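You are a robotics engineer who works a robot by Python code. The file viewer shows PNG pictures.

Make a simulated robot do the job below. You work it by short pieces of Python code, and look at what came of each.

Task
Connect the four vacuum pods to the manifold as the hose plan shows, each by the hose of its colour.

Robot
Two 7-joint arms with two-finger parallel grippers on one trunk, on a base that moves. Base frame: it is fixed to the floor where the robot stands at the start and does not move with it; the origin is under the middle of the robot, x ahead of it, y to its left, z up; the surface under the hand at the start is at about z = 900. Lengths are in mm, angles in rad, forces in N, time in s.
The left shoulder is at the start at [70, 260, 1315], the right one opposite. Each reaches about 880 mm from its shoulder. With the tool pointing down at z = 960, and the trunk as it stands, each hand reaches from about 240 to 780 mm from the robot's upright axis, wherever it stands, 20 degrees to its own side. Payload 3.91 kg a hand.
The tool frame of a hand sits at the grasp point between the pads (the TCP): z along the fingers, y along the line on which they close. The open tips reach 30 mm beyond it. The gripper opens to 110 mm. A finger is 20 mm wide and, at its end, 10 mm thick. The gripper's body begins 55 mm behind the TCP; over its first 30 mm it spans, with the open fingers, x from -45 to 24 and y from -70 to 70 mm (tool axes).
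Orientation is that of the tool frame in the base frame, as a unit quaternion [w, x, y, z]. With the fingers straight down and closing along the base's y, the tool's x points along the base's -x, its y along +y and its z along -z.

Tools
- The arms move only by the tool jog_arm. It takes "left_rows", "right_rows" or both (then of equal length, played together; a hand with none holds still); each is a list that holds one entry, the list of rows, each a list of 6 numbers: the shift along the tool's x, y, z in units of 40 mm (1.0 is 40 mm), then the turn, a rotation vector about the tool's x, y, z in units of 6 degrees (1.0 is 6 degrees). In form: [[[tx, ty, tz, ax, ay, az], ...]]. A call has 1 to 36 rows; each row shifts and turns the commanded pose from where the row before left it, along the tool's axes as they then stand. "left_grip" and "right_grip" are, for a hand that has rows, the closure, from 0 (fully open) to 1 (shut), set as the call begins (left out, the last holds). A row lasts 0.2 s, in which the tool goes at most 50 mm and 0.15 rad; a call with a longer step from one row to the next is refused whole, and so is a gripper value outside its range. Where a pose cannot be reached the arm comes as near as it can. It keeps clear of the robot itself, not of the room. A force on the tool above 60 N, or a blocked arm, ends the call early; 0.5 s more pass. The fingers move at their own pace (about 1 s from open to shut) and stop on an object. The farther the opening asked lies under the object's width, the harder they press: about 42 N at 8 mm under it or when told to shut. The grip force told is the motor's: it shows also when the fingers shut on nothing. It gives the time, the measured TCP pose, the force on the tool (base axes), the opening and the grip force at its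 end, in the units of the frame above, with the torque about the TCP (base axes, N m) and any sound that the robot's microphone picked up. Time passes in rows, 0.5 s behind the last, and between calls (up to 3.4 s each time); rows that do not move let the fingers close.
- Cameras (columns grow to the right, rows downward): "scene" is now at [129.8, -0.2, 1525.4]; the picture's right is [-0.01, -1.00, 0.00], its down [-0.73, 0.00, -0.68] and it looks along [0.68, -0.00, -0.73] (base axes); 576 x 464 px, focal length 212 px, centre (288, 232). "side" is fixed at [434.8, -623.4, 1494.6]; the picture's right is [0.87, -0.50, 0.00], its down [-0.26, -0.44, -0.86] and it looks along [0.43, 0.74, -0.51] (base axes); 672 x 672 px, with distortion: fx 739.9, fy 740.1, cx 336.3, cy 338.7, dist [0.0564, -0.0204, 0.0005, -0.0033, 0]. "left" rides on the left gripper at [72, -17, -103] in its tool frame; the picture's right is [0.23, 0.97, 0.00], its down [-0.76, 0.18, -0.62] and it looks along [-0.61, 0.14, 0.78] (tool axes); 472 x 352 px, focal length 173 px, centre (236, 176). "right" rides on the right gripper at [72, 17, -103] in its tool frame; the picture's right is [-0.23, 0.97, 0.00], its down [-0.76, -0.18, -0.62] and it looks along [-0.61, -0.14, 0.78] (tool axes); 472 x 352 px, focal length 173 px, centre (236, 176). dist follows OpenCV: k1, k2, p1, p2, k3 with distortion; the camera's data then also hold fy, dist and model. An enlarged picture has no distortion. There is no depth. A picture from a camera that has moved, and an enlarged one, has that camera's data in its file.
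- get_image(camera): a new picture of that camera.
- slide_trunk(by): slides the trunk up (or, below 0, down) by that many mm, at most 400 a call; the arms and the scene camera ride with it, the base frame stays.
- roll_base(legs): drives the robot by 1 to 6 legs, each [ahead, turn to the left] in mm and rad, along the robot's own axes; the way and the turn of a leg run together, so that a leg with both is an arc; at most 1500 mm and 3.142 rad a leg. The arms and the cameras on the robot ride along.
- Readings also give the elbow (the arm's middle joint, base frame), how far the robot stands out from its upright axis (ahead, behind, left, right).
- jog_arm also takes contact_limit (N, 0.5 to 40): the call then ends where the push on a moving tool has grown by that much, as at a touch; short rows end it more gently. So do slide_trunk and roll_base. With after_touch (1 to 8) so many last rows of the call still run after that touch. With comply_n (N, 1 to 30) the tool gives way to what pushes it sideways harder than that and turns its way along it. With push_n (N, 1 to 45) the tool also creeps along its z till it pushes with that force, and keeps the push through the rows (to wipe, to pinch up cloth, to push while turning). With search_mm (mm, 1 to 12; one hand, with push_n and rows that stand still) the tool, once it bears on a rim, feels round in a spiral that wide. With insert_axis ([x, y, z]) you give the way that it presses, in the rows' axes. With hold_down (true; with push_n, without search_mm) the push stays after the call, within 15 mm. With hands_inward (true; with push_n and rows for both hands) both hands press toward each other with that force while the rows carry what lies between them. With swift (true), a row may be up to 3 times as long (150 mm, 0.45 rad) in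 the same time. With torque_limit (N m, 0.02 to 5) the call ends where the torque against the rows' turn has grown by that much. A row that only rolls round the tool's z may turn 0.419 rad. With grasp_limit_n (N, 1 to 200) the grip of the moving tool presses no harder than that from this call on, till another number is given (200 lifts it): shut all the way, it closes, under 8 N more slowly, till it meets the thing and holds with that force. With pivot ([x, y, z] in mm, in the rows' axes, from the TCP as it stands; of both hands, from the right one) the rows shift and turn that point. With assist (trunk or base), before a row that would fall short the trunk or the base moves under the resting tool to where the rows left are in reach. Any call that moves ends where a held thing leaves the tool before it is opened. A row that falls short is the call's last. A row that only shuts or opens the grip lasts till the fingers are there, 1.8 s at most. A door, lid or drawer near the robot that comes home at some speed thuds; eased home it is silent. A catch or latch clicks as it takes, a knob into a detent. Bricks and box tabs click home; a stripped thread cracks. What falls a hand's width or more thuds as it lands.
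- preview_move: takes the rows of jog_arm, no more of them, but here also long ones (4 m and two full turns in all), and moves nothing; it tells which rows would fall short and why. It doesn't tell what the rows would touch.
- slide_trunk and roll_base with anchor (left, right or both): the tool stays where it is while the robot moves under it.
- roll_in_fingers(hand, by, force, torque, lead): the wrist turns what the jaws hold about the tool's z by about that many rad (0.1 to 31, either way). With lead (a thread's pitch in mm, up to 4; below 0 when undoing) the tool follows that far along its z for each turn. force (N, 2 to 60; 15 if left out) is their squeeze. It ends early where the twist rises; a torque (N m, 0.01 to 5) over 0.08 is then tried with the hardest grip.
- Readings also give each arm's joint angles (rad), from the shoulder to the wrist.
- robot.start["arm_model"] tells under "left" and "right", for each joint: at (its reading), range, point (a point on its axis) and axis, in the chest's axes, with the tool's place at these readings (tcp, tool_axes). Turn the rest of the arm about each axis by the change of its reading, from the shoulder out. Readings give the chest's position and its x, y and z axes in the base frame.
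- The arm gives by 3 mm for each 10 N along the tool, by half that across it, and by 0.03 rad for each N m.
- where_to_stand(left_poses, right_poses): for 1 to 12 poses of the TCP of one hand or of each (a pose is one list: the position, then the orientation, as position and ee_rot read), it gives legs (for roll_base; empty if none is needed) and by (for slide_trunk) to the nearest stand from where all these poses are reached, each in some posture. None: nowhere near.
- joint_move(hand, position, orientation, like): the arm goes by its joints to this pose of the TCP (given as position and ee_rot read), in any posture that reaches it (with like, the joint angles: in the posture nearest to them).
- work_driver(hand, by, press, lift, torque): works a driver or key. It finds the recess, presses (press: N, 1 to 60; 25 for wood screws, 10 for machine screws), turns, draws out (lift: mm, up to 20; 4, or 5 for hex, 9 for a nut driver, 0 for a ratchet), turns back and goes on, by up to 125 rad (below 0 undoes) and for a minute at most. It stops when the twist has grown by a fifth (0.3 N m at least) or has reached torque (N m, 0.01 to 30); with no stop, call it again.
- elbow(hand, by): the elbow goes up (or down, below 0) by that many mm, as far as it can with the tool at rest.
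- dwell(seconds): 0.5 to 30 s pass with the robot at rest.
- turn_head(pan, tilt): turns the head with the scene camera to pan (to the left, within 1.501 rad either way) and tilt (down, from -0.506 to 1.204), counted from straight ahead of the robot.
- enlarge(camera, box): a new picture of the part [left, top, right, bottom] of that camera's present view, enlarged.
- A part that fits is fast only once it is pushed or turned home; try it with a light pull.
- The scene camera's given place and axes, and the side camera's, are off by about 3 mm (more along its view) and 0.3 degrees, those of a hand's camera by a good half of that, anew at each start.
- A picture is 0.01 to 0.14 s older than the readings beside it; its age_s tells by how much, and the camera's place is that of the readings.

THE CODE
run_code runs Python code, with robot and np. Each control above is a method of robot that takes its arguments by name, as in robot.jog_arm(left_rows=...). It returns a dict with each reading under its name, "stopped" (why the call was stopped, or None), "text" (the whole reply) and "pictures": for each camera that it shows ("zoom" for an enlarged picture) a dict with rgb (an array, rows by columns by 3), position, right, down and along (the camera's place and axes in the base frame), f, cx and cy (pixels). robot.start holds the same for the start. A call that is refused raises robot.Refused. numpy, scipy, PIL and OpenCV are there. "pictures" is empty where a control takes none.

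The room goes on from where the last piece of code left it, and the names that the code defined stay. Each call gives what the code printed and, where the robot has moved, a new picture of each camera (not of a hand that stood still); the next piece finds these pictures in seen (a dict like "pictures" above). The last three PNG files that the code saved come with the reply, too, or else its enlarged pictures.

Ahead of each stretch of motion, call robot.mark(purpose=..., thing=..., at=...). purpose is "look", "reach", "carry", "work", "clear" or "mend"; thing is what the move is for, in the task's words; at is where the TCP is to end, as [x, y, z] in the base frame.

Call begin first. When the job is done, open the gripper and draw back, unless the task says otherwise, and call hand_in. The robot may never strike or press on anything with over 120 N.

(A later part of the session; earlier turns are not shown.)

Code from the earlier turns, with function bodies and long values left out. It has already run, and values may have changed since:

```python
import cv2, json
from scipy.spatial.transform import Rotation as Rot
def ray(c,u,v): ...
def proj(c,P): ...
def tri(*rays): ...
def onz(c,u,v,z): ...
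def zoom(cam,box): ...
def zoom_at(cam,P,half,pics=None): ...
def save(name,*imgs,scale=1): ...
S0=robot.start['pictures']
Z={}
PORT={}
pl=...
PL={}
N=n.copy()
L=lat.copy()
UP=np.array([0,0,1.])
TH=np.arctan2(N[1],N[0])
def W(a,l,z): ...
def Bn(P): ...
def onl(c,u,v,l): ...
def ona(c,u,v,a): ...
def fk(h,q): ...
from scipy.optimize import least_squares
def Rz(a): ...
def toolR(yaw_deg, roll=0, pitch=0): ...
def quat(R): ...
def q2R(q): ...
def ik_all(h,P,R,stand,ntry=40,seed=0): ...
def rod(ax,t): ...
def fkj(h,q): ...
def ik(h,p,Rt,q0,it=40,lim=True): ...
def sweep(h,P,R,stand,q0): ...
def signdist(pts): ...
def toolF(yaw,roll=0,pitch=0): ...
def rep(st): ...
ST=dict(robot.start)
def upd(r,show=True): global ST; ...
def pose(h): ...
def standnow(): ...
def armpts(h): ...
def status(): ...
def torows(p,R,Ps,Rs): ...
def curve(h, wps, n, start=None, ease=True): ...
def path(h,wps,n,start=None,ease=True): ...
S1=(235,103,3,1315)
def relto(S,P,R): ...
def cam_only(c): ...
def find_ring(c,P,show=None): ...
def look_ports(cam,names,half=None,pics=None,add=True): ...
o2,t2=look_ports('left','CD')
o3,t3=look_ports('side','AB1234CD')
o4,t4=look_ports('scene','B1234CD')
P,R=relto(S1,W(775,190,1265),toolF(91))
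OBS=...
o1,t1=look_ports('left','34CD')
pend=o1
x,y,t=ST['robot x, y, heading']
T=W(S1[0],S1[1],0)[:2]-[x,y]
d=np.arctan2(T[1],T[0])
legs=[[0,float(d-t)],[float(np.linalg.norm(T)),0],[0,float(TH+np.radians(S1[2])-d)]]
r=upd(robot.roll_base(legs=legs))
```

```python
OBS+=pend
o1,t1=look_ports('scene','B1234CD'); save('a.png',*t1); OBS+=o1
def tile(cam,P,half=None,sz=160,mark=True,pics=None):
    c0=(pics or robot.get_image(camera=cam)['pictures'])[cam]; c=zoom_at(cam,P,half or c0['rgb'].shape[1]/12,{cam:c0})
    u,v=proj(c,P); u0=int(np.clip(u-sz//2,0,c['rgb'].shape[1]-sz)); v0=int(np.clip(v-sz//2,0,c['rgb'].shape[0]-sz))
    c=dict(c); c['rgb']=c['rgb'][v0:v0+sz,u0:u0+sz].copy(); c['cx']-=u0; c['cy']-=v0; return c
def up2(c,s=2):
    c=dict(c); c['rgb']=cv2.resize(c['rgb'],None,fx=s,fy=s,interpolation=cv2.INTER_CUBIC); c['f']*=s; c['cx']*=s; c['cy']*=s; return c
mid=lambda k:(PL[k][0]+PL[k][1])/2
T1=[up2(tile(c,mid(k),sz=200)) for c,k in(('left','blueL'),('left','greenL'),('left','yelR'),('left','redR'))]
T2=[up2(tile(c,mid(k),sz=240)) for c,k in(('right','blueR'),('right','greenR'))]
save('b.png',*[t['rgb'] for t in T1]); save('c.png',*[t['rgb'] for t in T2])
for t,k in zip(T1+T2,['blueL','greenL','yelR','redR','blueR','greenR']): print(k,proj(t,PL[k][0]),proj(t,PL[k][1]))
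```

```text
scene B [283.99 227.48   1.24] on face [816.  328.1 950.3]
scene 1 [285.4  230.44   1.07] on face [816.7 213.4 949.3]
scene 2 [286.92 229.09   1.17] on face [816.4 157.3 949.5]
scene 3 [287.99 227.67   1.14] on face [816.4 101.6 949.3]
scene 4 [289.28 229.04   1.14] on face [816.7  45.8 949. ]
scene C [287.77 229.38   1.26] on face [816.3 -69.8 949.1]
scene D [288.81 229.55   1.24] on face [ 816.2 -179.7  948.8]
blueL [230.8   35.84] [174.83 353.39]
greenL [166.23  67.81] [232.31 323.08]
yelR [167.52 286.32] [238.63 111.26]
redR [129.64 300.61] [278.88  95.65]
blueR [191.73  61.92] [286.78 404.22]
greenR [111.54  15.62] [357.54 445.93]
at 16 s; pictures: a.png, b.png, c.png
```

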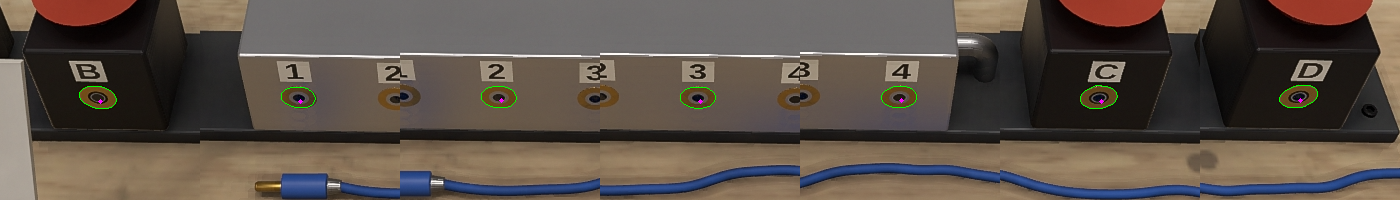

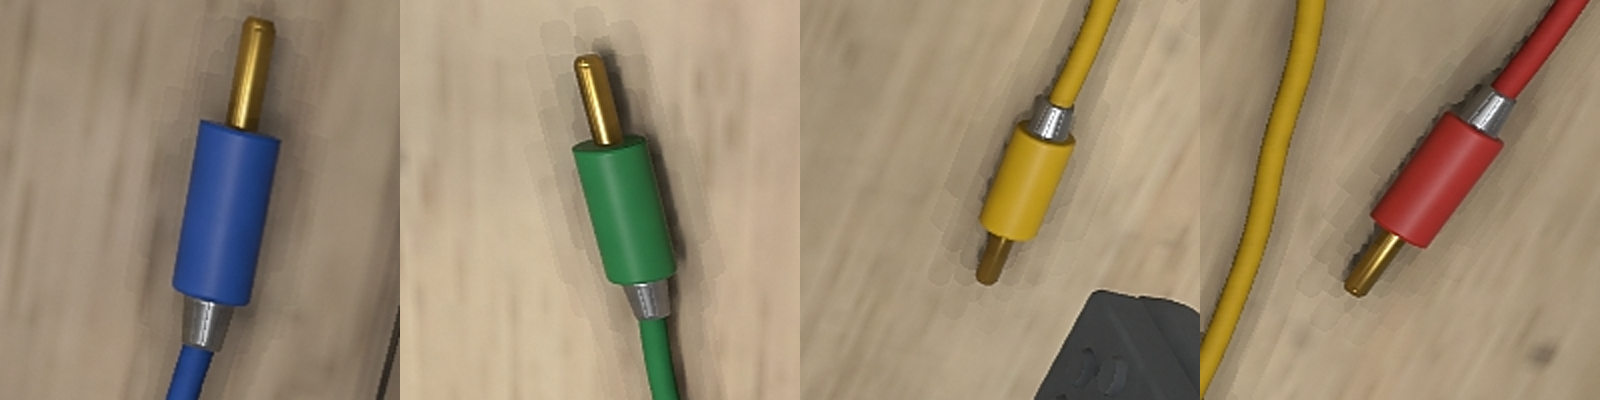

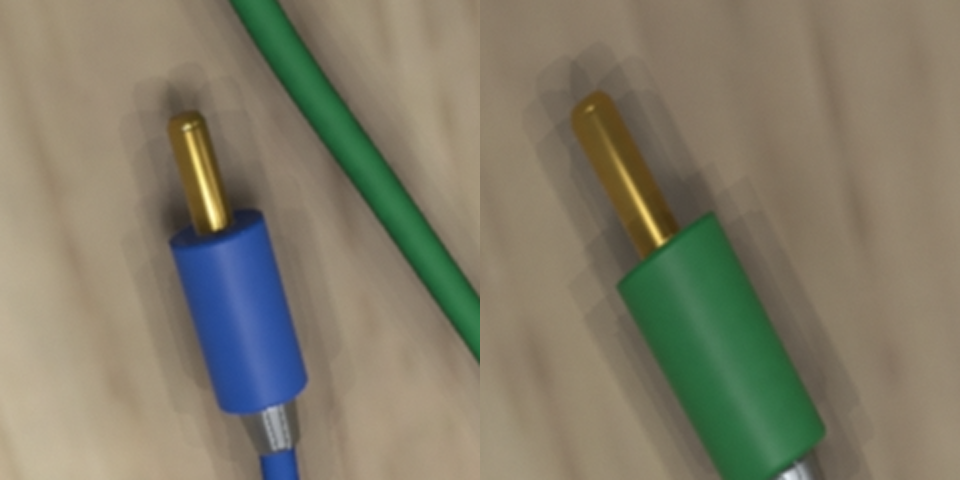

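```python
for t,k,a,b in zip(T1,['blueL','greenL','yelR','redR'],[(259,18),(188,55),(186,284),(152,293)],[(198,348),(253,318),(255,103),(305,95)]):
    OBS+=[('left',cam_only(t),k+'tip',*a),('left',cam_only(t),k+'tail',*b)]
OBS+=[('right',cam_only(T2[0]),'blueRtip',185,115),('right',cam_only(T2[0]),'blueRtail',279,450),('right',cam_only(T2[1]),'greenRtip',108,98)]
for k,(a,b) in pl.items():
    for c,u,v in b: OBS.append(('scene' if c.startswith('sc') else 'side',cam_only(Z[c]),k+'tail',u,v))
CAMS=['scene','side','left','right']; CE={c:np.zeros(6) for c in CAMS}
def corr(name,c,e=None):
    e=CE[name] if e is None else e
    M=np.array([c['right'],c['down'],c['along']]).T; M2=M@Rot.from_rotvec(e[3:]).as_matrix()
    d=dict(c); d['position']=np.array(c['position'])+M@e[:3]; d['right'],d['down'],d['along']=M2.T; return d
PN='AB1234CD'; EXTRA=[]
def bundle(verbose=True):
    global PORT,PT,N2,L2,TH2
    names=sorted({o[2] for o in OBS if o[2] not in list(PN) and not isinstance(o[2],tuple)})
    P0={}
    for k in names:
        P0[k]=PL[k[:-3]][0] if k.endswith('tip') else PL[k[:-4]][1]
    x0=np.r_[np.zeros(24),816.4,0,946,[PORT[k]@L for k in PN],909,np.concatenate([P0[k] for k in names])]
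    def unpack(x):
        ce={c:x[6*i:6*i+6] for i,c in enumerate(CAMS)}; pt={}
        for i,k in enumerate(PN): pt[k]=W(x[24]+x[25]*(x[27+i]-129),x[27+i],x[26])
        for i,k in enumerate(names): pt[k]=x[36+3*i:39+3*i]
        return ce,pt
    def f(x):
        ce,pt=unpack(x); r=[]
        for c in CAMS:
            s=(3,3,4.5,.0052,.0052,.0052) if c in('scene','side') else (1.7,1.7,2.4,.003,.003,.003)
            r+=list(ce[c]/s)
        for cn,c,k,u,v in OBS:
            c2=corr(cn,c,ce[cn]); P=np.array(k) if isinstance(k,tuple) else pt[k]; d=(P-c2['position'])@c2['along']
            r+=list((proj(c2,P)-[u,v])*d/c['f']/((0.3 if k in list(PN) else 0.7)+d*0.0004))
        for k in names: r.append((pt[k][2]-x[35])/0.7)
        for k,P,s in EXTRA: r+=list((Bn(pt[k])-P)/s)
        return np.array(r)
    s=least_squares(f,x0,x_scale=np.r_[np.tile([1,1,1,.002,.002,.002],4),1,.002,np.ones(len(x0)-26)])
    ce,PT=unpack(s.x); CE.update(ce); PORT={k:PT[k] for k in PN}
    sd=np.sqrt(np.diag(np.linalg.inv(s.jac.T@s.jac)))
    if verbose:
        print('cost',s.cost,len(s.fun),'max',np.abs(s.fun).max(),'zplug',s.x[35],sd[35],'sd port',sd[24:28],'slope deg',np.degrees(s.x[25]))
        for c in CAMS: print(c,ce[c][:3],np.degrees(ce[c][3:]))
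        for k in PT: print(k,Bn(PT[k]).round(1))
bundle()
```

```text
cost 11.415814093572687 184 max 1.3419231685212896 zplug 909.15259391347 1.5890986549327468 sd port [0.75 0.   1.57 1.88] slope deg 0.09780076892945365
scene [1.2  0.67 1.37] [ 0.03 -0.24 -0.02]
side [ 0.64 -2.61  4.14] [ 0.04 -0.   -0.13]
left [-1.11 -0.08 -0.88] [ 0.01  0.04 -0.23]
right [-0.36 -1.96 -2.02] [ 0.06 -0.04 -0.04]
A [819.7 442.9 945.6]
B [819.5 331.8 945.6]
1 [819.3 215.7 945.6]
2 [819.2 159.4 945.6]
3 [819.1 103.4 945.6]
4 [819.   47.4 945.6]
C [818.8 -68.6 945.6]
D [ 818.6 -178.5  945.6]
blueLtail [782.6 190.2 909.1]
blueLtip [782.  240.2 909.1]
blueRtail [ 793.2 -281.3  909.2]
blueRtip [ 793.8 -331.5  908.9]
greenLtail [653.4  81.3 909.1]
greenLtip [639.4 129.7 909.1]
greenRtail [ 785.3 -372.9  909.6]
greenRtip [ 800.4 -419.   909.2]
redLtail [1116.1  615.2  909. ]
redLtip [1126.8  664.1  909.1]
redRtail [1022.6  150.6  909.1]
redRtip [1012.7  101.2  909. ]
yelRtail [986.5  68.7 909.5]
yelRtip [990.4  18.9 909.2]
at 16 s; pictures: none, as the robot has not moved
```

```python
for k in list(PL): PL[k]=(PT[k+'tip'],PT[k+'tail'])
GD=31.0
def grasp(k,z,roll=0):
    T,B=PL[k]; d=T-B; d[2]=0; d/=np.linalg.norm(d); b=Bn(d); yaw=np.degrees(np.arctan2(b[1],b[0]))
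    R=toolF(yaw,roll); C=T-d*GD; P=C-R[:,2]*((z-C[2])/-R[2,2]); return P,R
PLf,RLf=grasp('blueL',975,-2); PRt,RRt=grasp('blueR',975)
print(Bn(PLf),Bn(RLf[:,2]),Bn(RLf[:,0]),Bn(PRt))
lr=path('left',[(1,PLf,RLf)],14); rr=path('right',[(1,PRt,RRt)],14)
r=robot.preview_move(left_rows=[lr],right_rows=[rr]); print(r['text']); print(r.keys())
```

```text
[780.04 209.16 975.  ] [ 0.03  0.   -1.  ] [-0.01  1.    0.  ] [ 793.39 -300.55  975.  ]
every row is in reach
dict_keys(['stopped', 'text', 'every row is in reach', 'pictures'])
at 16 s; pictures: scene, side
```

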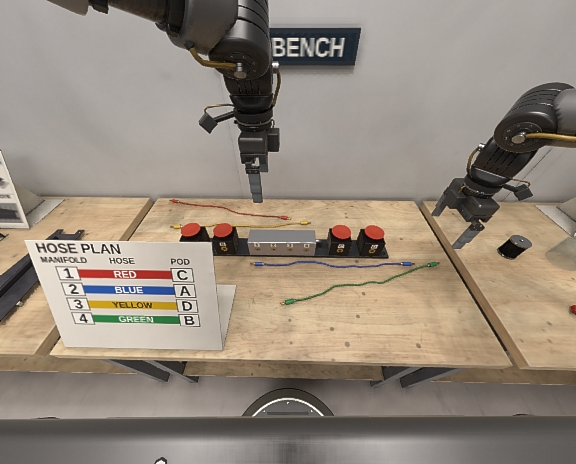

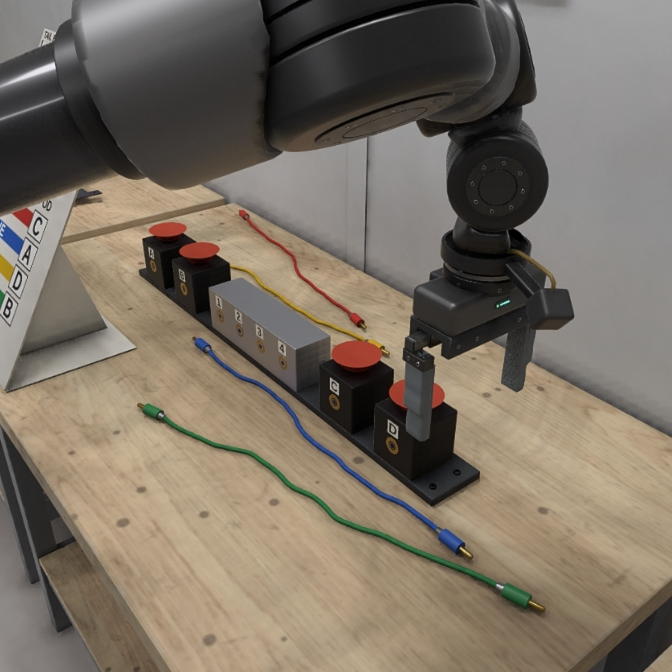

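```python
def fl(P): return [float(v) for v in P]
G=lambda w:1-w/110
robot.mark(purpose='reach',thing='blue hose',at=fl(PLf))
r=upd(robot.jog_arm(left_rows=[lr],right_rows=[rr],left_grip=G(28),right_grip=G(28)))
def wz(cam,P,half=60): return zoom_at(cam,P,half)
Z['l']=wz('left',mid('blueL')); Z['r']=wz('right',mid('blueR'))
def dots(name,c,Ps,col=(255,0,255)):
    im=c['rgb'].copy(); c2=corr(name,c)
    for P in Ps:
        u,v=proj(c2,P)-0.5; cv2.circle(im,(int(round(u*4)),int(round(v*4))),8,col,-1,shift=2)
    return im
save('a.png',dots('left',Z['l'],PL['blueL']),dots('right',Z['r'],PL['blueR']),scale=2)
o1,t1=look_ports('left','B1234'); save('b.png',*t1)
```

```text
t 19.0 stopped None stand [ 234.9   98.2    1.1 1313.5]
  left [780.2 210.9 974.1] yaw 90.6 z [ 0.03  0.   -1.  ] F [-0.2 -0.3  0.1] w 28.1 g 0.0 q [ 1.77  0.11 -2.23  1.56 -0.94  0.17  1.44] elb [ 673.  386. 1370.] sign 132
  right [ 793.7 -301.2  976.2] yaw -89.5 z [-0.  0. -1.] F [-0.3  1.5 -1.2] w 28.7 g 0.0 q [ 1.73  0.78 -2.15  1.51 -1.11  0.14  0.74] elb [ 602. -403. 1342.] sign 568
left 1 [230.82 186.55   1.11] on face [819.3 213.9 945.7]
left 2 [214.36 210.49   0.01] on face [819.2 147.6 943.6]
at 19 s; pictures: scene, right, left, side, a.png, b.png
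```

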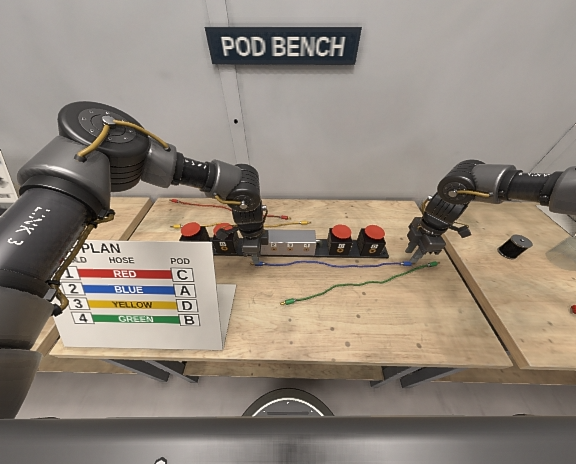

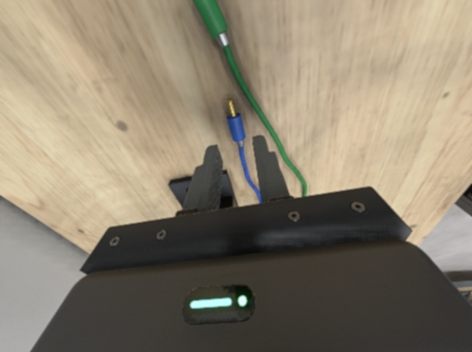

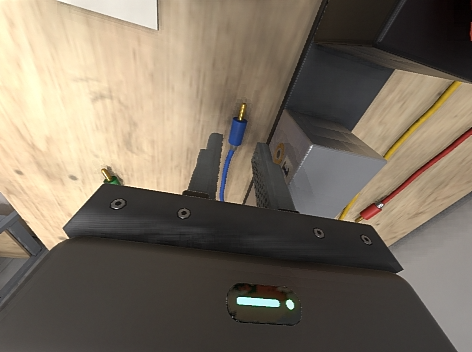

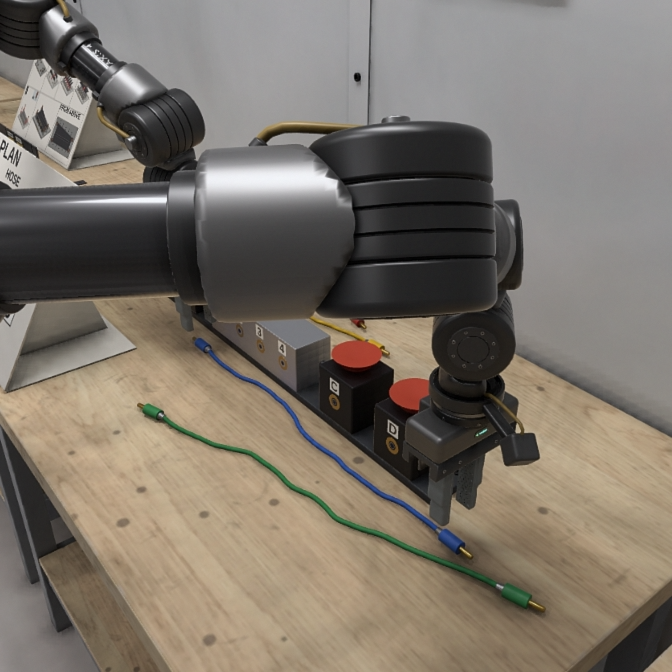

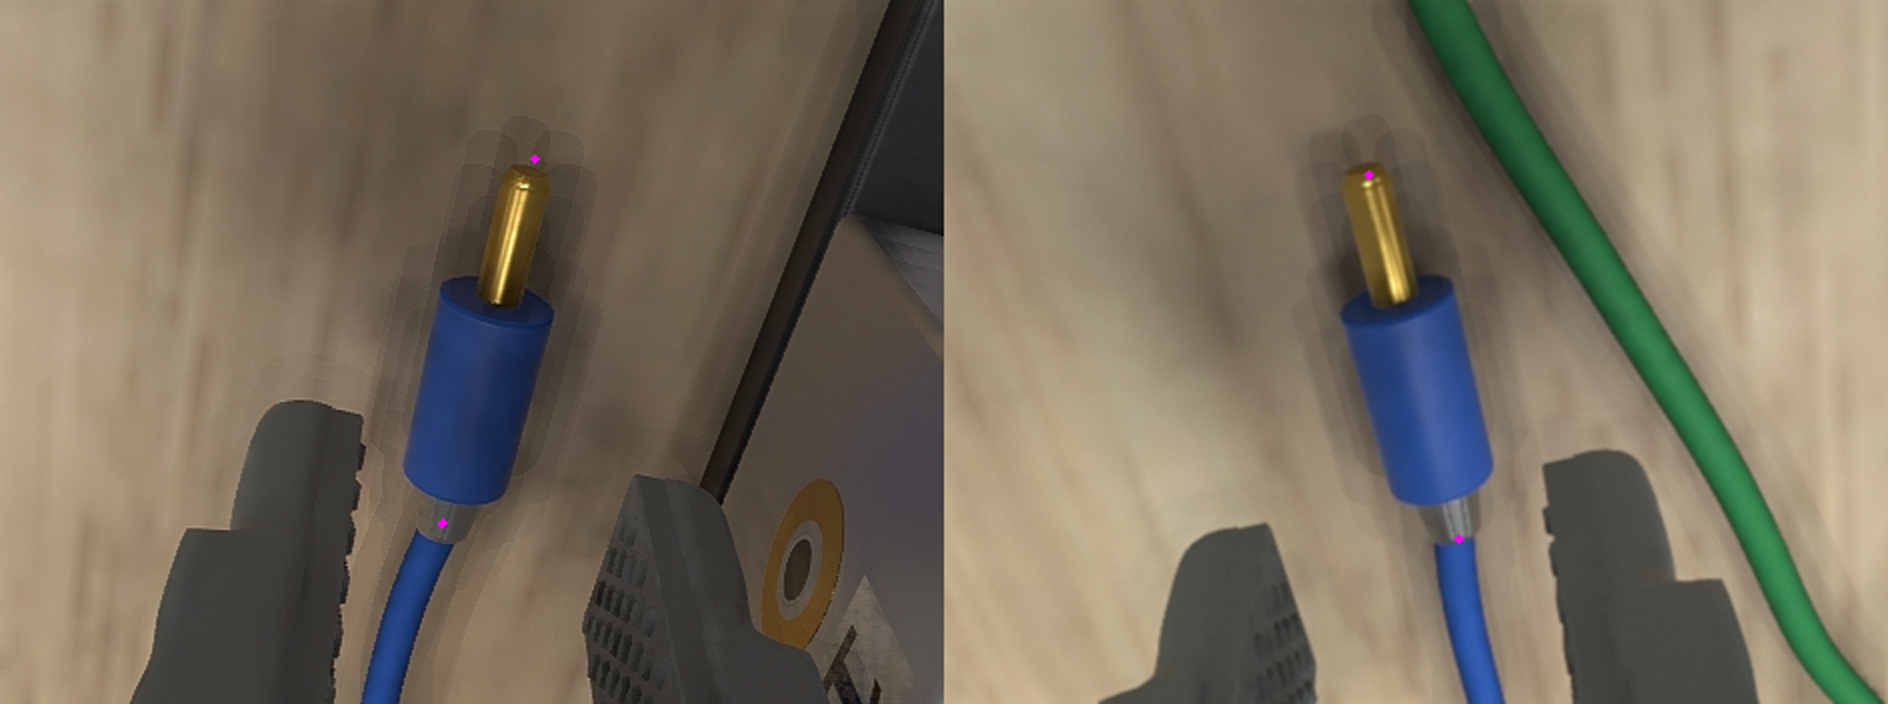

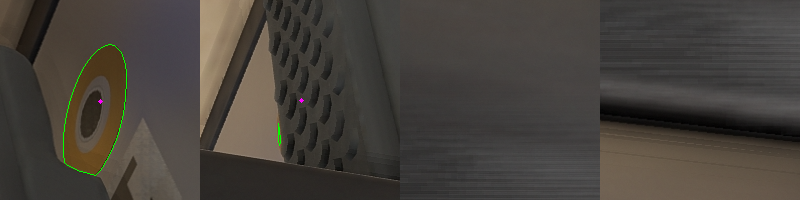

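```python
OBS+=[('left',cam_only(Z['l']),'blueLtip',263,86.5),('left',cam_only(Z['l']),'blueLtail',219,268),('left',cam_only(Z['l']),'1',398.7,284),
('right',cam_only(Z['r']),'blueRtip',210.5,85),('right',cam_only(Z['r']),'blueRtail',257.5,270)]
bundle()
def intool(h,c,u,v,axis,val):
    p,R=pose(h); o,d=ray(corr(h,c),u,v); o=R.T@(o-p); d=R.T@d; return o+d*(val-o[axis])/d[axis]
print(intool('left',Z['l'],180,206.5,0,10),intool('left',Z['l'],319,238,0,10))
print(intool('right',Z['r'],(1269-944)/2,262,0,10),intool('right',Z['r'],(1545-944)/2,232.5,0,10))
for h in('left','right'):
    p,R=pose(h); c=Z[h[0]]; print(R.T@(c['position']-p), R.T@c['along'])
```

```text
cost 16.708436961698254 194 max 1.3906456214844545 zplug 909.6935210511604 1.467660356836888 sd port [0.66 0.   1.41 1.78] slope deg 0.033660112570993744
scene [1.98 1.43 1.45] [ 0.1  -0.27 -0.04]
side [ 0.27 -2.89  3.91] [ 0.05  0.01 -0.19]
left [ 0.2  -0.9  -1.06] [-0.11 -0.07 -0.24]
right [-0.15 -1.69 -2.25] [ 0.05 -0.07 -0.05]
A [818.7 441.4 946.5]
B [818.6 331.  946.5]
1 [818.6 215.  946.5]
2 [818.5 158.9 946.5]
3 [818.5 102.8 946.5]
4 [818.5  47.  946.5]
C [818.4 -68.7 946.5]
D [ 818.3 -178.6  946.5]
blueLtail [782.9 189.8 909.7]
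blueLtip [782.1 239.7 909.6]
blueRtail [ 793.1 -281.3  909.8]
blueRtip [ 793.9 -331.7  909.5]
greenLtail [653.5  81.1 909.4]
greenLtip [639.6 129.7 909.4]
greenRtail [ 785.3 -372.9  910.2]
greenRtip [ 800.4 -418.9  909.8]
redLtail [1115.8  615.1  909.6]
redLtip [1126.5  664.1  909.6]
redRtail [1022.5  150.4  909.7]
redRtip [1012.7  101.   909.6]
yelRtail [986.5  68.6 910. ]
yelRtip [990.4  18.8 909.8]
[ 10.   -13.98  30.32] [10.   16.45 29.62]
[ 10.   -14.64  23.03] [10.  14.7 23.1]
[  71.6   -17.11 -102.22] [-0.61  0.14  0.78]
[  70.36   16.15 -103.96] [-0.61 -0.15  0.78]
at 19 s; pictures: none, as the robot has not moved
```

```python
r=robot.get_image(camera='right'); print(r['text'],r.keys())
MOUNT={}
for h in('left','right'):
    c=S0[h]; p=np.array(robot.start[h+'_position']); R=q2R(robot.start[h+'_ee_rot'])
    print(R.T@(c['position']-p),(R.T@np.array([c['right'],c['down'],c['along']]).T).round(4).tolist())
    s=1 if h=='right' else -1
    al=np.array([-0.6067,-0.1424*s,0.7821]); ri=np.array([-0.228*s,0.9737,0]); al/=np.linalg.norm(al); ri-=al*(ri@al); ri/=np.linalg.norm(ri)
    MOUNT[h]=(np.array([72,17*s,-103.]),np.array([ri,np.cross(al,ri),al]).T)
def campose(h,c):
    t,M=MOUNT[h]; R=np.array([c['right'],c['down'],c['along']]).T@M.T; R=Rot.from_matrix(R).as_matrix(); return np.array(c['position'])-R@t,R
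for h in('left','right'):
    for c in (Z[h[0]],robot.get_image(camera=h)['pictures'][h]):
        p,R=campose(h,c); print(h,Bn(p),Bn(R[:,2]).round(4).tolist(),'vs',Bn(pose(h)[0]),Bn(pose(h)[1][:,2]).round(4).tolist())
def intool(h,c,u,v,axis,val):
    p,R=campose(h,c); o,d=ray(corr(h,c),u,v); o=R.T@(o-p); d=R.T@d; return o+d*(val-o[axis])/d[axis]
print(intool('left',Z['l'],180,206.5,0,10),intool('left',Z['l'],319,238,0,10))
print(intool('right',Z['r'],(1269-944)/2,262,0,10),intool('right',Z['r'],(1545-944)/2,232.5,0,10))
```

```text
taken dict_keys(['stopped', 'text', 'taken', 'pictures'])
[  71.13  -16.66 -103.5 ] [[0.2267, -0.7626, -0.606], [0.974, 0.177, 0.1417], [-0.0008, -0.6223, 0.7828]]
[  73.    18.7 -104.1] [[-0.2275, -0.761, -0.6076], [0.9738, -0.178, -0.1418], [-0.0003, -0.6239, 0.7815]]
left [779.99 210.55 973.27] [0.0312, 0.0031, -0.9995] vs [780.17 210.92 974.1 ] [0.0299, 0.0023, -0.9996]
left [779.99 210.55 973.27] [0.0312, 0.0031, -0.9995] vs [780.17 210.92 974.1 ] [0.0299, 0.0023, -0.9996]
right [ 794.96 -299.5   977.27] [-0.0013, 0.0026, -1.0] vs [ 793.74 -301.22  976.2 ] [-0.0041, 0.0017, -1.0]
right [ 794.96 -299.5   977.27] [-0.0013, 0.0026, -1.0] vs [ 793.74 -301.22  976.2 ] [-0.0041, 0.0017, -1.0]
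[ 10.   -13.82  30.12] [10.   16.8  29.67]
[ 10.  -14.2  27.6] [10.   15.94 27.66]
at 19 s; pictures: none, as the robot has not moved
```

```python
for h,t,tgt,st0 in(('left',T1[0],PLf,W(779.9,168.1,1264.5)),('right',T2[0],PRt,W(772.2,-322.5,1128.9))):
    print(h,'cam before',Bn(campose(h,t)[0]),'read before',Bn(st0),'cam delta - cmd delta',Bn(campose(h,Z[h[0]])[0]-campose(h,t)[0]-(tgt-st0)),'read',Bn(pose(h)[0]-tgt))
def fingerobs(h,c,uvs,w):
    p,R=campose(h,c)
    for (u,v),s in zip(uvs,(-1,1)):
        for k in range(2): OBS.append((h,cam_only(c),tuple(p+R@np.array([10,s*(w/2+1.1),29.3])),u,v))
fingerobs('left',Z['l'],[(180,206.5),(319,238)],28.2); fingerobs('right',Z['r'],[((1269-944)/2,262),((1545-944)/2,232.5)],28.2)
bundle()
print(intool('left',Z['l'],180,206.5,0,10),intool('left',Z['l'],319,238,0,10))
print(intool('right',Z['r'],(1269-944)/2,262,0,10),intool('right',Z['r'],(1545-944)/2,232.5,0,10))
```

```text
left cam before [ 780.71  170.56 1265.68] read before [ 779.9  168.1 1264.5] cam delta - cmd delta [-0.86 -1.07 -2.91] read [ 0.13  1.76 -0.9 ]
right cam before [ 773.11 -320.42 1129.89] read before [ 772.2 -322.5 1128.9] cam delta - cmd delta [ 0.66 -1.02  1.28] read [ 0.35 -0.66  1.2 ]
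cost 19.389340818719393 210 max 1.751564176908944 zplug 909.3771243294888 0.9137899713495776 sd port [0.45 0.   0.86 1.76] slope deg -0.02115501811394631
scene [1.59 2.62 1.25] [ 0.14 -0.22 -0.07]
side [ 0.51 -3.25  2.68] [ 0.   -0.02 -0.22]
left [-0.96 -1.02 -0.87] [-0.12 -0.04 -0.19]
right [-0.84 -2.25 -2.25] [ 0.05 -0.04 -0.06]
A [817.7 441.  946.3]
B [817.7 330.6 946.3]
1 [817.8 214.7 946.3]
2 [817.8 158.6 946.3]
3 [817.8 102.7 946.3]
4 [817.8  46.8 946.3]
C [817.9 -69.  946.3]
D [ 817.9 -178.9  946.3]
blueLtail [782.  189.6 909.4]
blueLtip [781.3 239.5 909.3]
blueRtail [ 793.4 -281.8  909.4]
blueRtip [ 794.2 -332.2  909. ]
greenLtail [652.8  80.9 909.1]
greenLtip [639.  129.4 909.1]
greenRtail [ 785.2 -373.4  909.9]
greenRtip [ 800.7 -419.5  909.4]
redLtail [1114.5  614.3  909.3]
redLtip [1125.1  663.2  909.4]
redRtail [1021.9  150.1  909.4]
redRtip [1012.1  100.7  909.3]
yelRtail [985.9  68.3 909.8]
yelRtip [989.8  18.5 909.5]
[ 10.   -14.86  29.79] [10.   15.63 29.3 ]
[ 10.   -14.98  29.08] [10.   15.42 29.16]
at 19 s; pictures: none, as the robot has not moved
```

```python
for k in list(PL): PL[k]=(PT[k+'tip'],PT[k+'tail'])
def bestpose(h):
    c=robot.get_image(camera=h)['pictures'][h]; p1,R1=campose(h,c); p2,R2=pose(h)
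    return (p1+p2)/2, Rot.from_matrix([R1,R2]).mean().as_matrix()
P1,R1=grasp('blueL',934,-2); P2,R2=grasp('blueR',933.5)
lr=path('left',[(1,P1,R1)],8,bestpose('left')); rr=path('right',[(1,P2,R2)],8,bestpose('right'))
robot.mark(purpose='reach',thing='blue hose',at=fl(P1))
r=upd(robot.jog_arm(left_rows=[lr],right_rows=[rr],contact_limit=5))
print(Bn(P1),Bn(P2),Bn(bestpose('left')[0]),Bn(bestpose('right')[0]))
Z0=[[0,0,0,0,0,0]]
if not r['stopped']:
    r=upd(robot.jog_arm(left_rows=[Z0],right_rows=[Z0],left_grip=1,right_grip=1))
def handzoom(h,half=48):
    p,R=campose(h,robot.get_image(camera=h)['pictures'][h]); return zoom_at(h,p+R@[12,0,23],half)
Z['l']=handzoom('left'); Z['r']=handzoom('right')
save('a.png',Z['l']['rgb'],Z['r']['rgb'],scale=2)
save('b.png',zoom_at('side',mid('blueR'),56)['rgb'],zoom_at('side',mid('blueL'),56)['rgb'])
```

```text
t 21.7 stopped stopped in row 8 (right hand): the force on the tool changed by as much as was asked; the commanded pose now lies on the row's line, as far along as the tool got stand [ 235.7   97.7    1.1 1318.7]
  left [780.5 208.3 936.9] yaw 91.1 z [ 0.04  0.   -1.  ] F [-0.3 -0.3  0.7] w 28.1 g 0.1 q [ 1.66  0.1  -2.22  1.49 -0.94  0.1   1.4 ] elb [ 680.  382. 1337.] sign 114
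  right [ 791.7 -301.7  935.2] yaw -89.2 z [-0.  0. -1.] F [0.  0.2 1.3] w 28.3 g 0.2 q [ 1.63  0.76 -2.15  1.45 -1.03  0.11  0.71] elb [ 609. -396. 1316.] sign 569
[780.88 208.47 934.  ] [ 793.73 -301.22  933.5 ] [780.74 208.38 935.96] [ 792.03 -300.92  935.11]
at 22 s; pictures: scene, right, left, side, a.png, b.png
```

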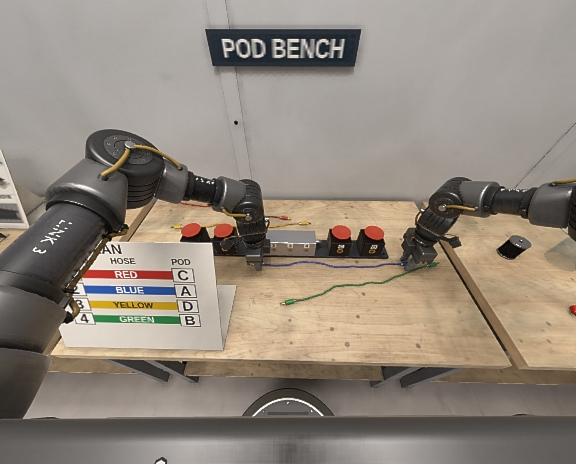

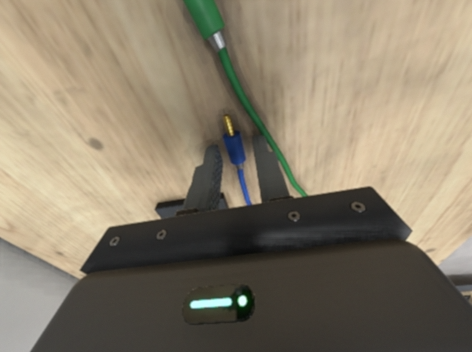

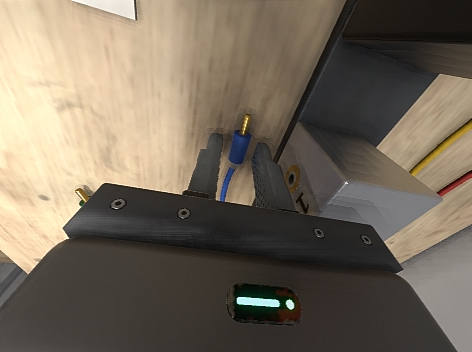

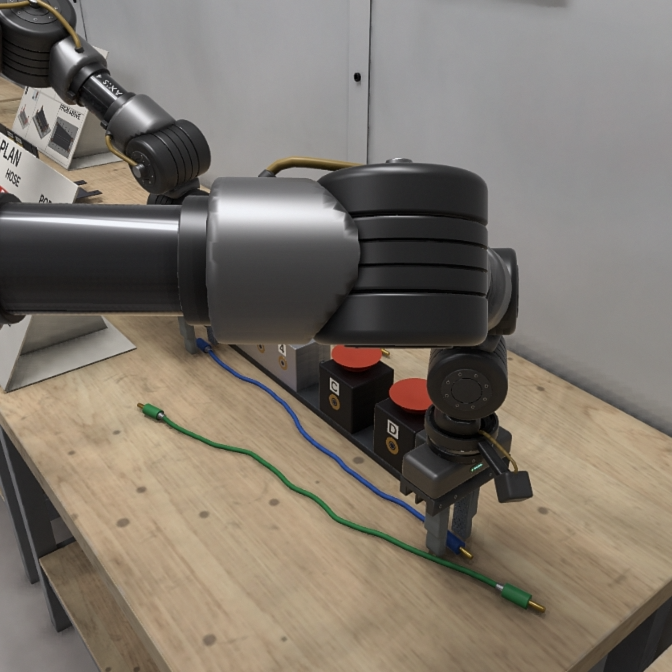

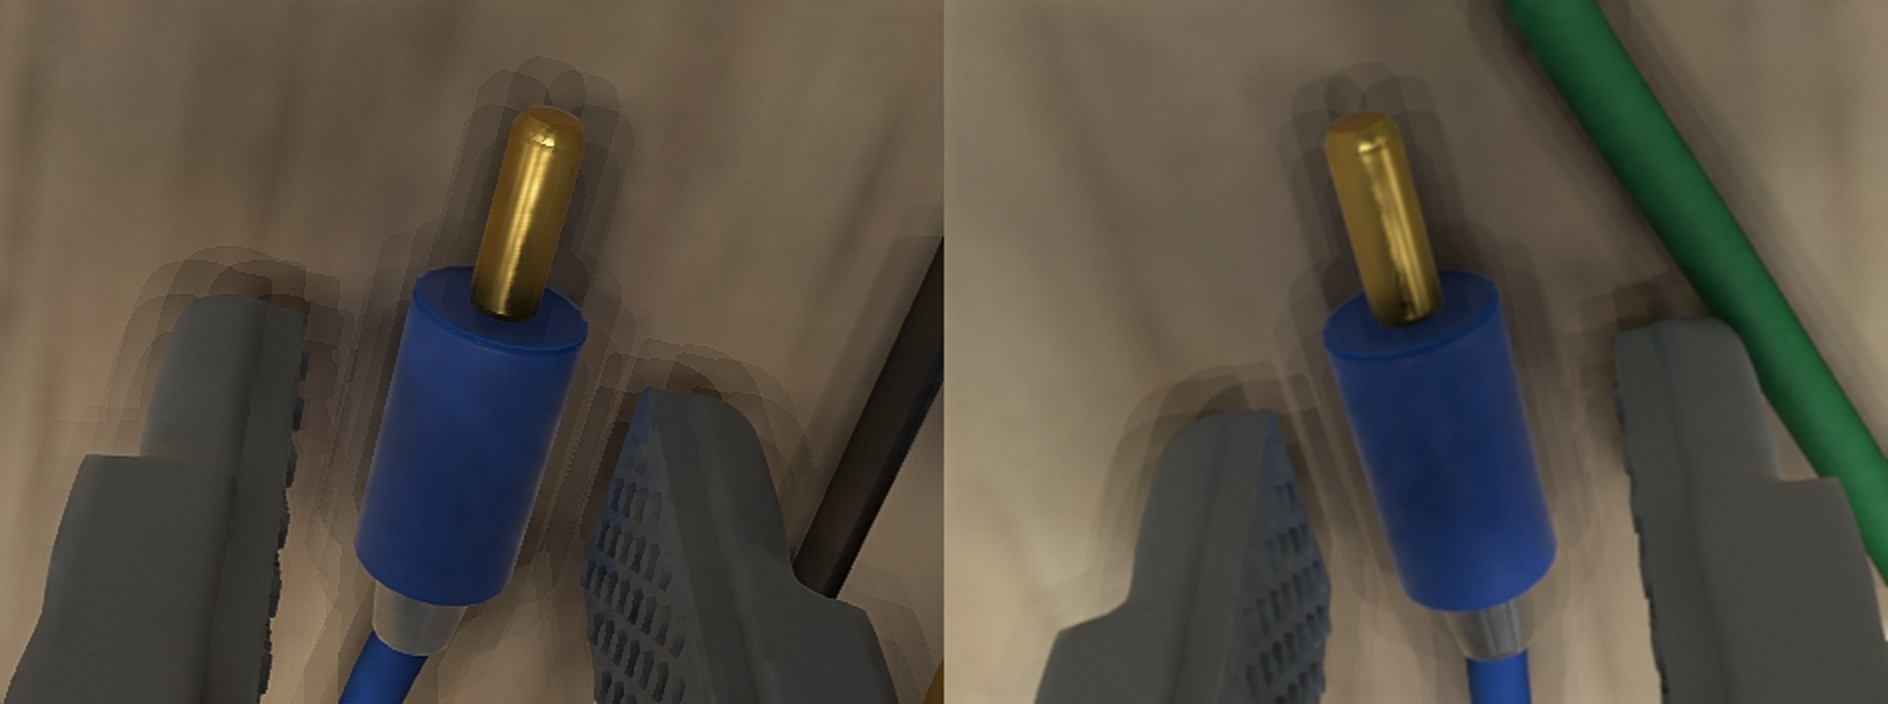

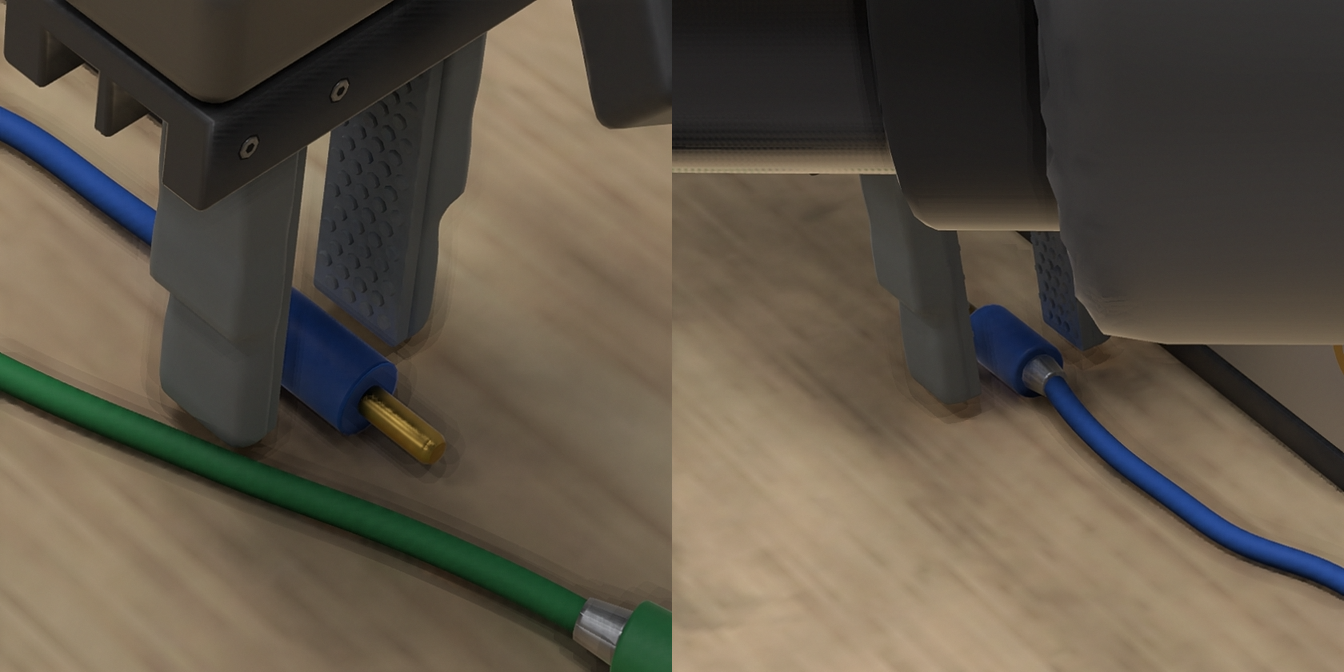

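```python
for h,c,(u,v) in(('left',Z['l'],(275,60)),('right',Z['r'],((1359-944)/2,62))):
    p,R=campose(h,c); print(h,intool(h,c,u,v,2,p[2]-909.3))
def drows(h,d,n=1):
    R=pose(h)[1]; return [fl(np.r_[R.T@d/40/n,0,0,0])]*n
r=upd(robot.jog_arm(left_rows=[drows('left',W(0,0,-2))],right_rows=[drows('right',W(1.5,0,-1.6))],left_grip=G(21),right_grip=G(21)))
r=upd(robot.jog_arm(left_rows=[Z0],right_rows=[Z0],left_grip=1,right_grip=1))
Z['l']=handzoom('left'); Z['r']=handzoom('right')
save('a.png',Z['l']['rgb'],Z['r']['rgb'],scale=2)
save('b.png',zoom_at('side',mid('blueR'),56)['rgb'],zoom_at('side',mid('blueL'),56)['rgb'])
print(Bn(bestpose('left')[0]),Bn(bestpose('right')[0]))
```

```text
left [31.47  0.42 25.72]
right [33.34 -0.6  25.71]
t 22.4 stopped None stand [ 236.1   97.2    1.1 1318.7]
  left [781.  208.3 933.8] yaw 91.2 z [ 0.04 -0.   -1.  ] F [ 0.1 -0.1 -0.1] w 20.8 g 0.0 q [ 1.66  0.1  -2.22  1.49 -0.93  0.09  1.4 ] elb [ 676.  379. 1330.] sign 113
  right [ 793.9 -301.2  932.9] yaw -89.2 z [-0.  0. -1.] F [ 0.4  0.4 -0.2] w 21.5 g 0.0 q [ 1.62  0.76 -2.15  1.44 -1.03  0.11  0.71] elb [ 611. -397. 1315.] sign 569
t 23.2 stopped None stand [ 236.2   97.6    1.1 1318.7]
  left [781.  208.5 933.6] yaw 91.1 z [ 0.04 -0.   -1.  ] F [ 1.2 -0.3  0.3] w 13.2 g 42.5 q [ 1.66  0.1  -2.22  1.49 -0.93  0.09  1.4 ] elb [ 678.  382. 1333.] sign 113
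  right [ 794.  -300.8  933.1] yaw -89.2 z [ 0.01  0.   -1.  ] F [-0.2  0.4 -0.5] w 13.3 g 41.9 q [ 1.62  0.76 -2.15  1.45 -1.02  0.1   0.71] elb [ 607. -396. 1315.] sign 569
[781.59 208.14 933.61] [ 793.83 -300.62  932.81]
at 23 s; pictures: scene, right, left, side, a.png, b.png
```

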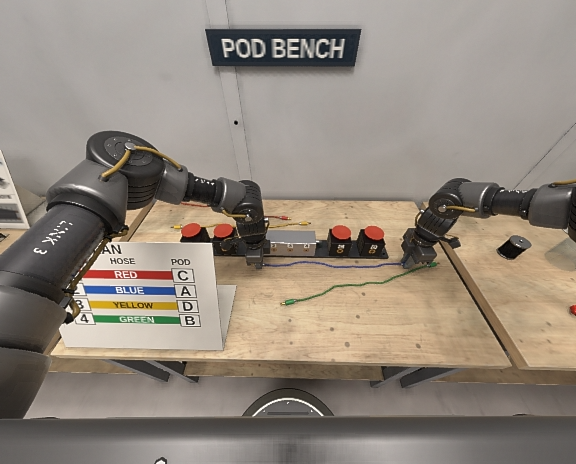

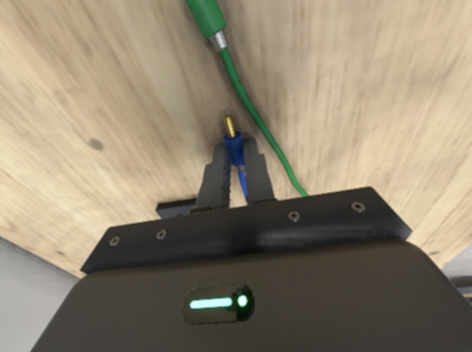

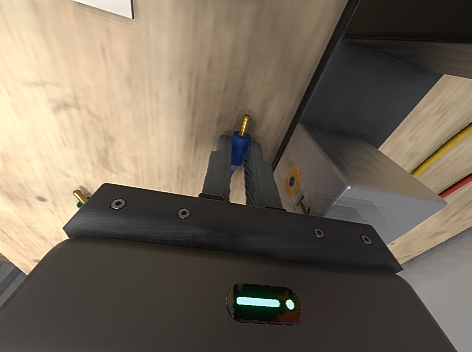

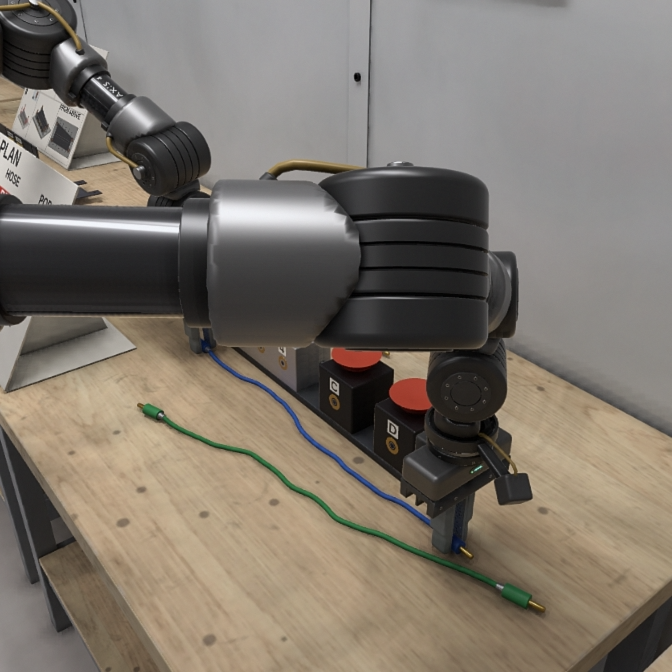

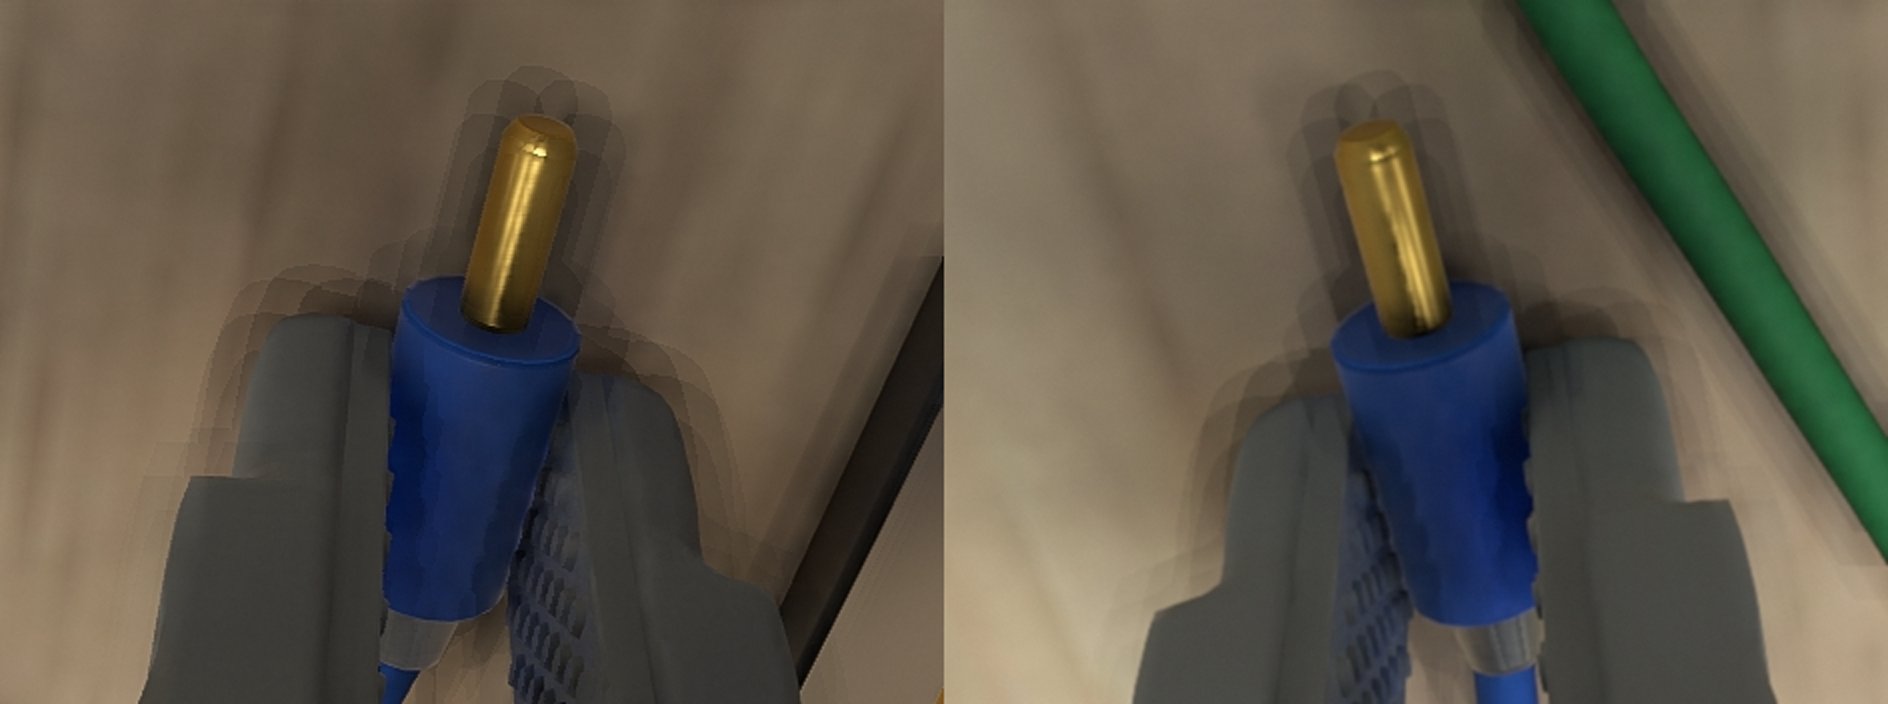

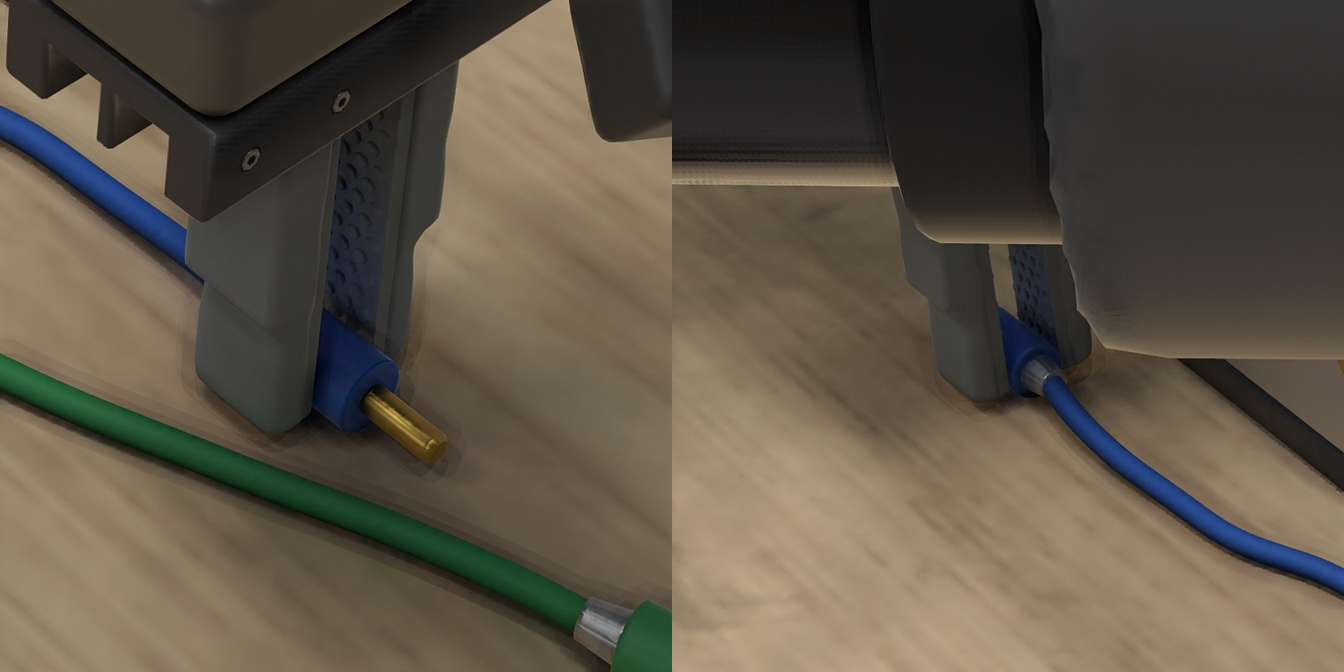

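```python
TIP={}
for h,c,(u,v) in(('left',Z['l'],(270.5,63.5)),('right',Z['r'],((1372-944)/2,65.5))):
    p,R=bestpose(h); TIP[h]=intool(h,c,u,v,2,p[2]-909.3); print(h,TIP[h])
print('gusset back',Bn(onz(S0['side'],107,327,907)))
lw=[(.22,W(778,215,1030),toolF(80)),(.6,W(780,340,1115),toolF(35)),(1,W(780,441,1085),toolF(0))]
rw=[(.22,W(785,-265,1030),toolF(-80)),(.6,W(778,-10,1115),toolF(-35)),(1,W(778,158.6,1085),toolF(0))]
lr=path('left',lw,24,bestpose('left')); rr=path('right',rw,24,bestpose('right'))
a=curve('left',lw,24)[0]; b=curve('right',rw,24)[0]; print(np.linalg.norm(a-b,axis=1).round())
pv=robot.preview_move(left_rows=[lr],right_rows=[rr])['text']; print(pv)
if 'every row is in reach' in pv:
    robot.mark(purpose='carry',thing='blue hose',at=fl(lw[-1][1]))
    r=upd(robot.jog_arm(left_rows=[lr],right_rows=[rr]))
```

```text
left [31.27 -0.29 24.31]
right [33.34  0.5  23.51]
gusset back [689.7  353.25 907.  ]
[509. 508. 505. 500. 493. 485. 476. 462. 444. 424. 402. 381. 363. 348. 336. 326. 316. 308. 300. 295. 290. 287. 284. 282.]
every row is in reach
t 28.6 stopped None stand [ 236.2   97.9    1.1 1318.8]
  left [ 779.   441.5 1086.3] yaw 0.3 z [-0. -0. -1.] F [0.4 0.4 0.1] w 13.2 g 42.1 q [ 1.99  0.64 -2.21  1.67 -1.16  0.3  -0.6 ] elb [ 592.  570. 1430.] sign 169
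  right [ 777.5  159.1 1083.4] yaw 0.3 z [-0.01 -0.01 -1.  ] F [-0.3 -0.3 -0.7] w 13.3 g 42.3 q [ 1.89 -0.22 -2.05  1.24 -1.14  0.47 -0.07] elb [ 657.  -45. 1417.] sign 198
at 29 s; pictures: scene, right, left, side
```

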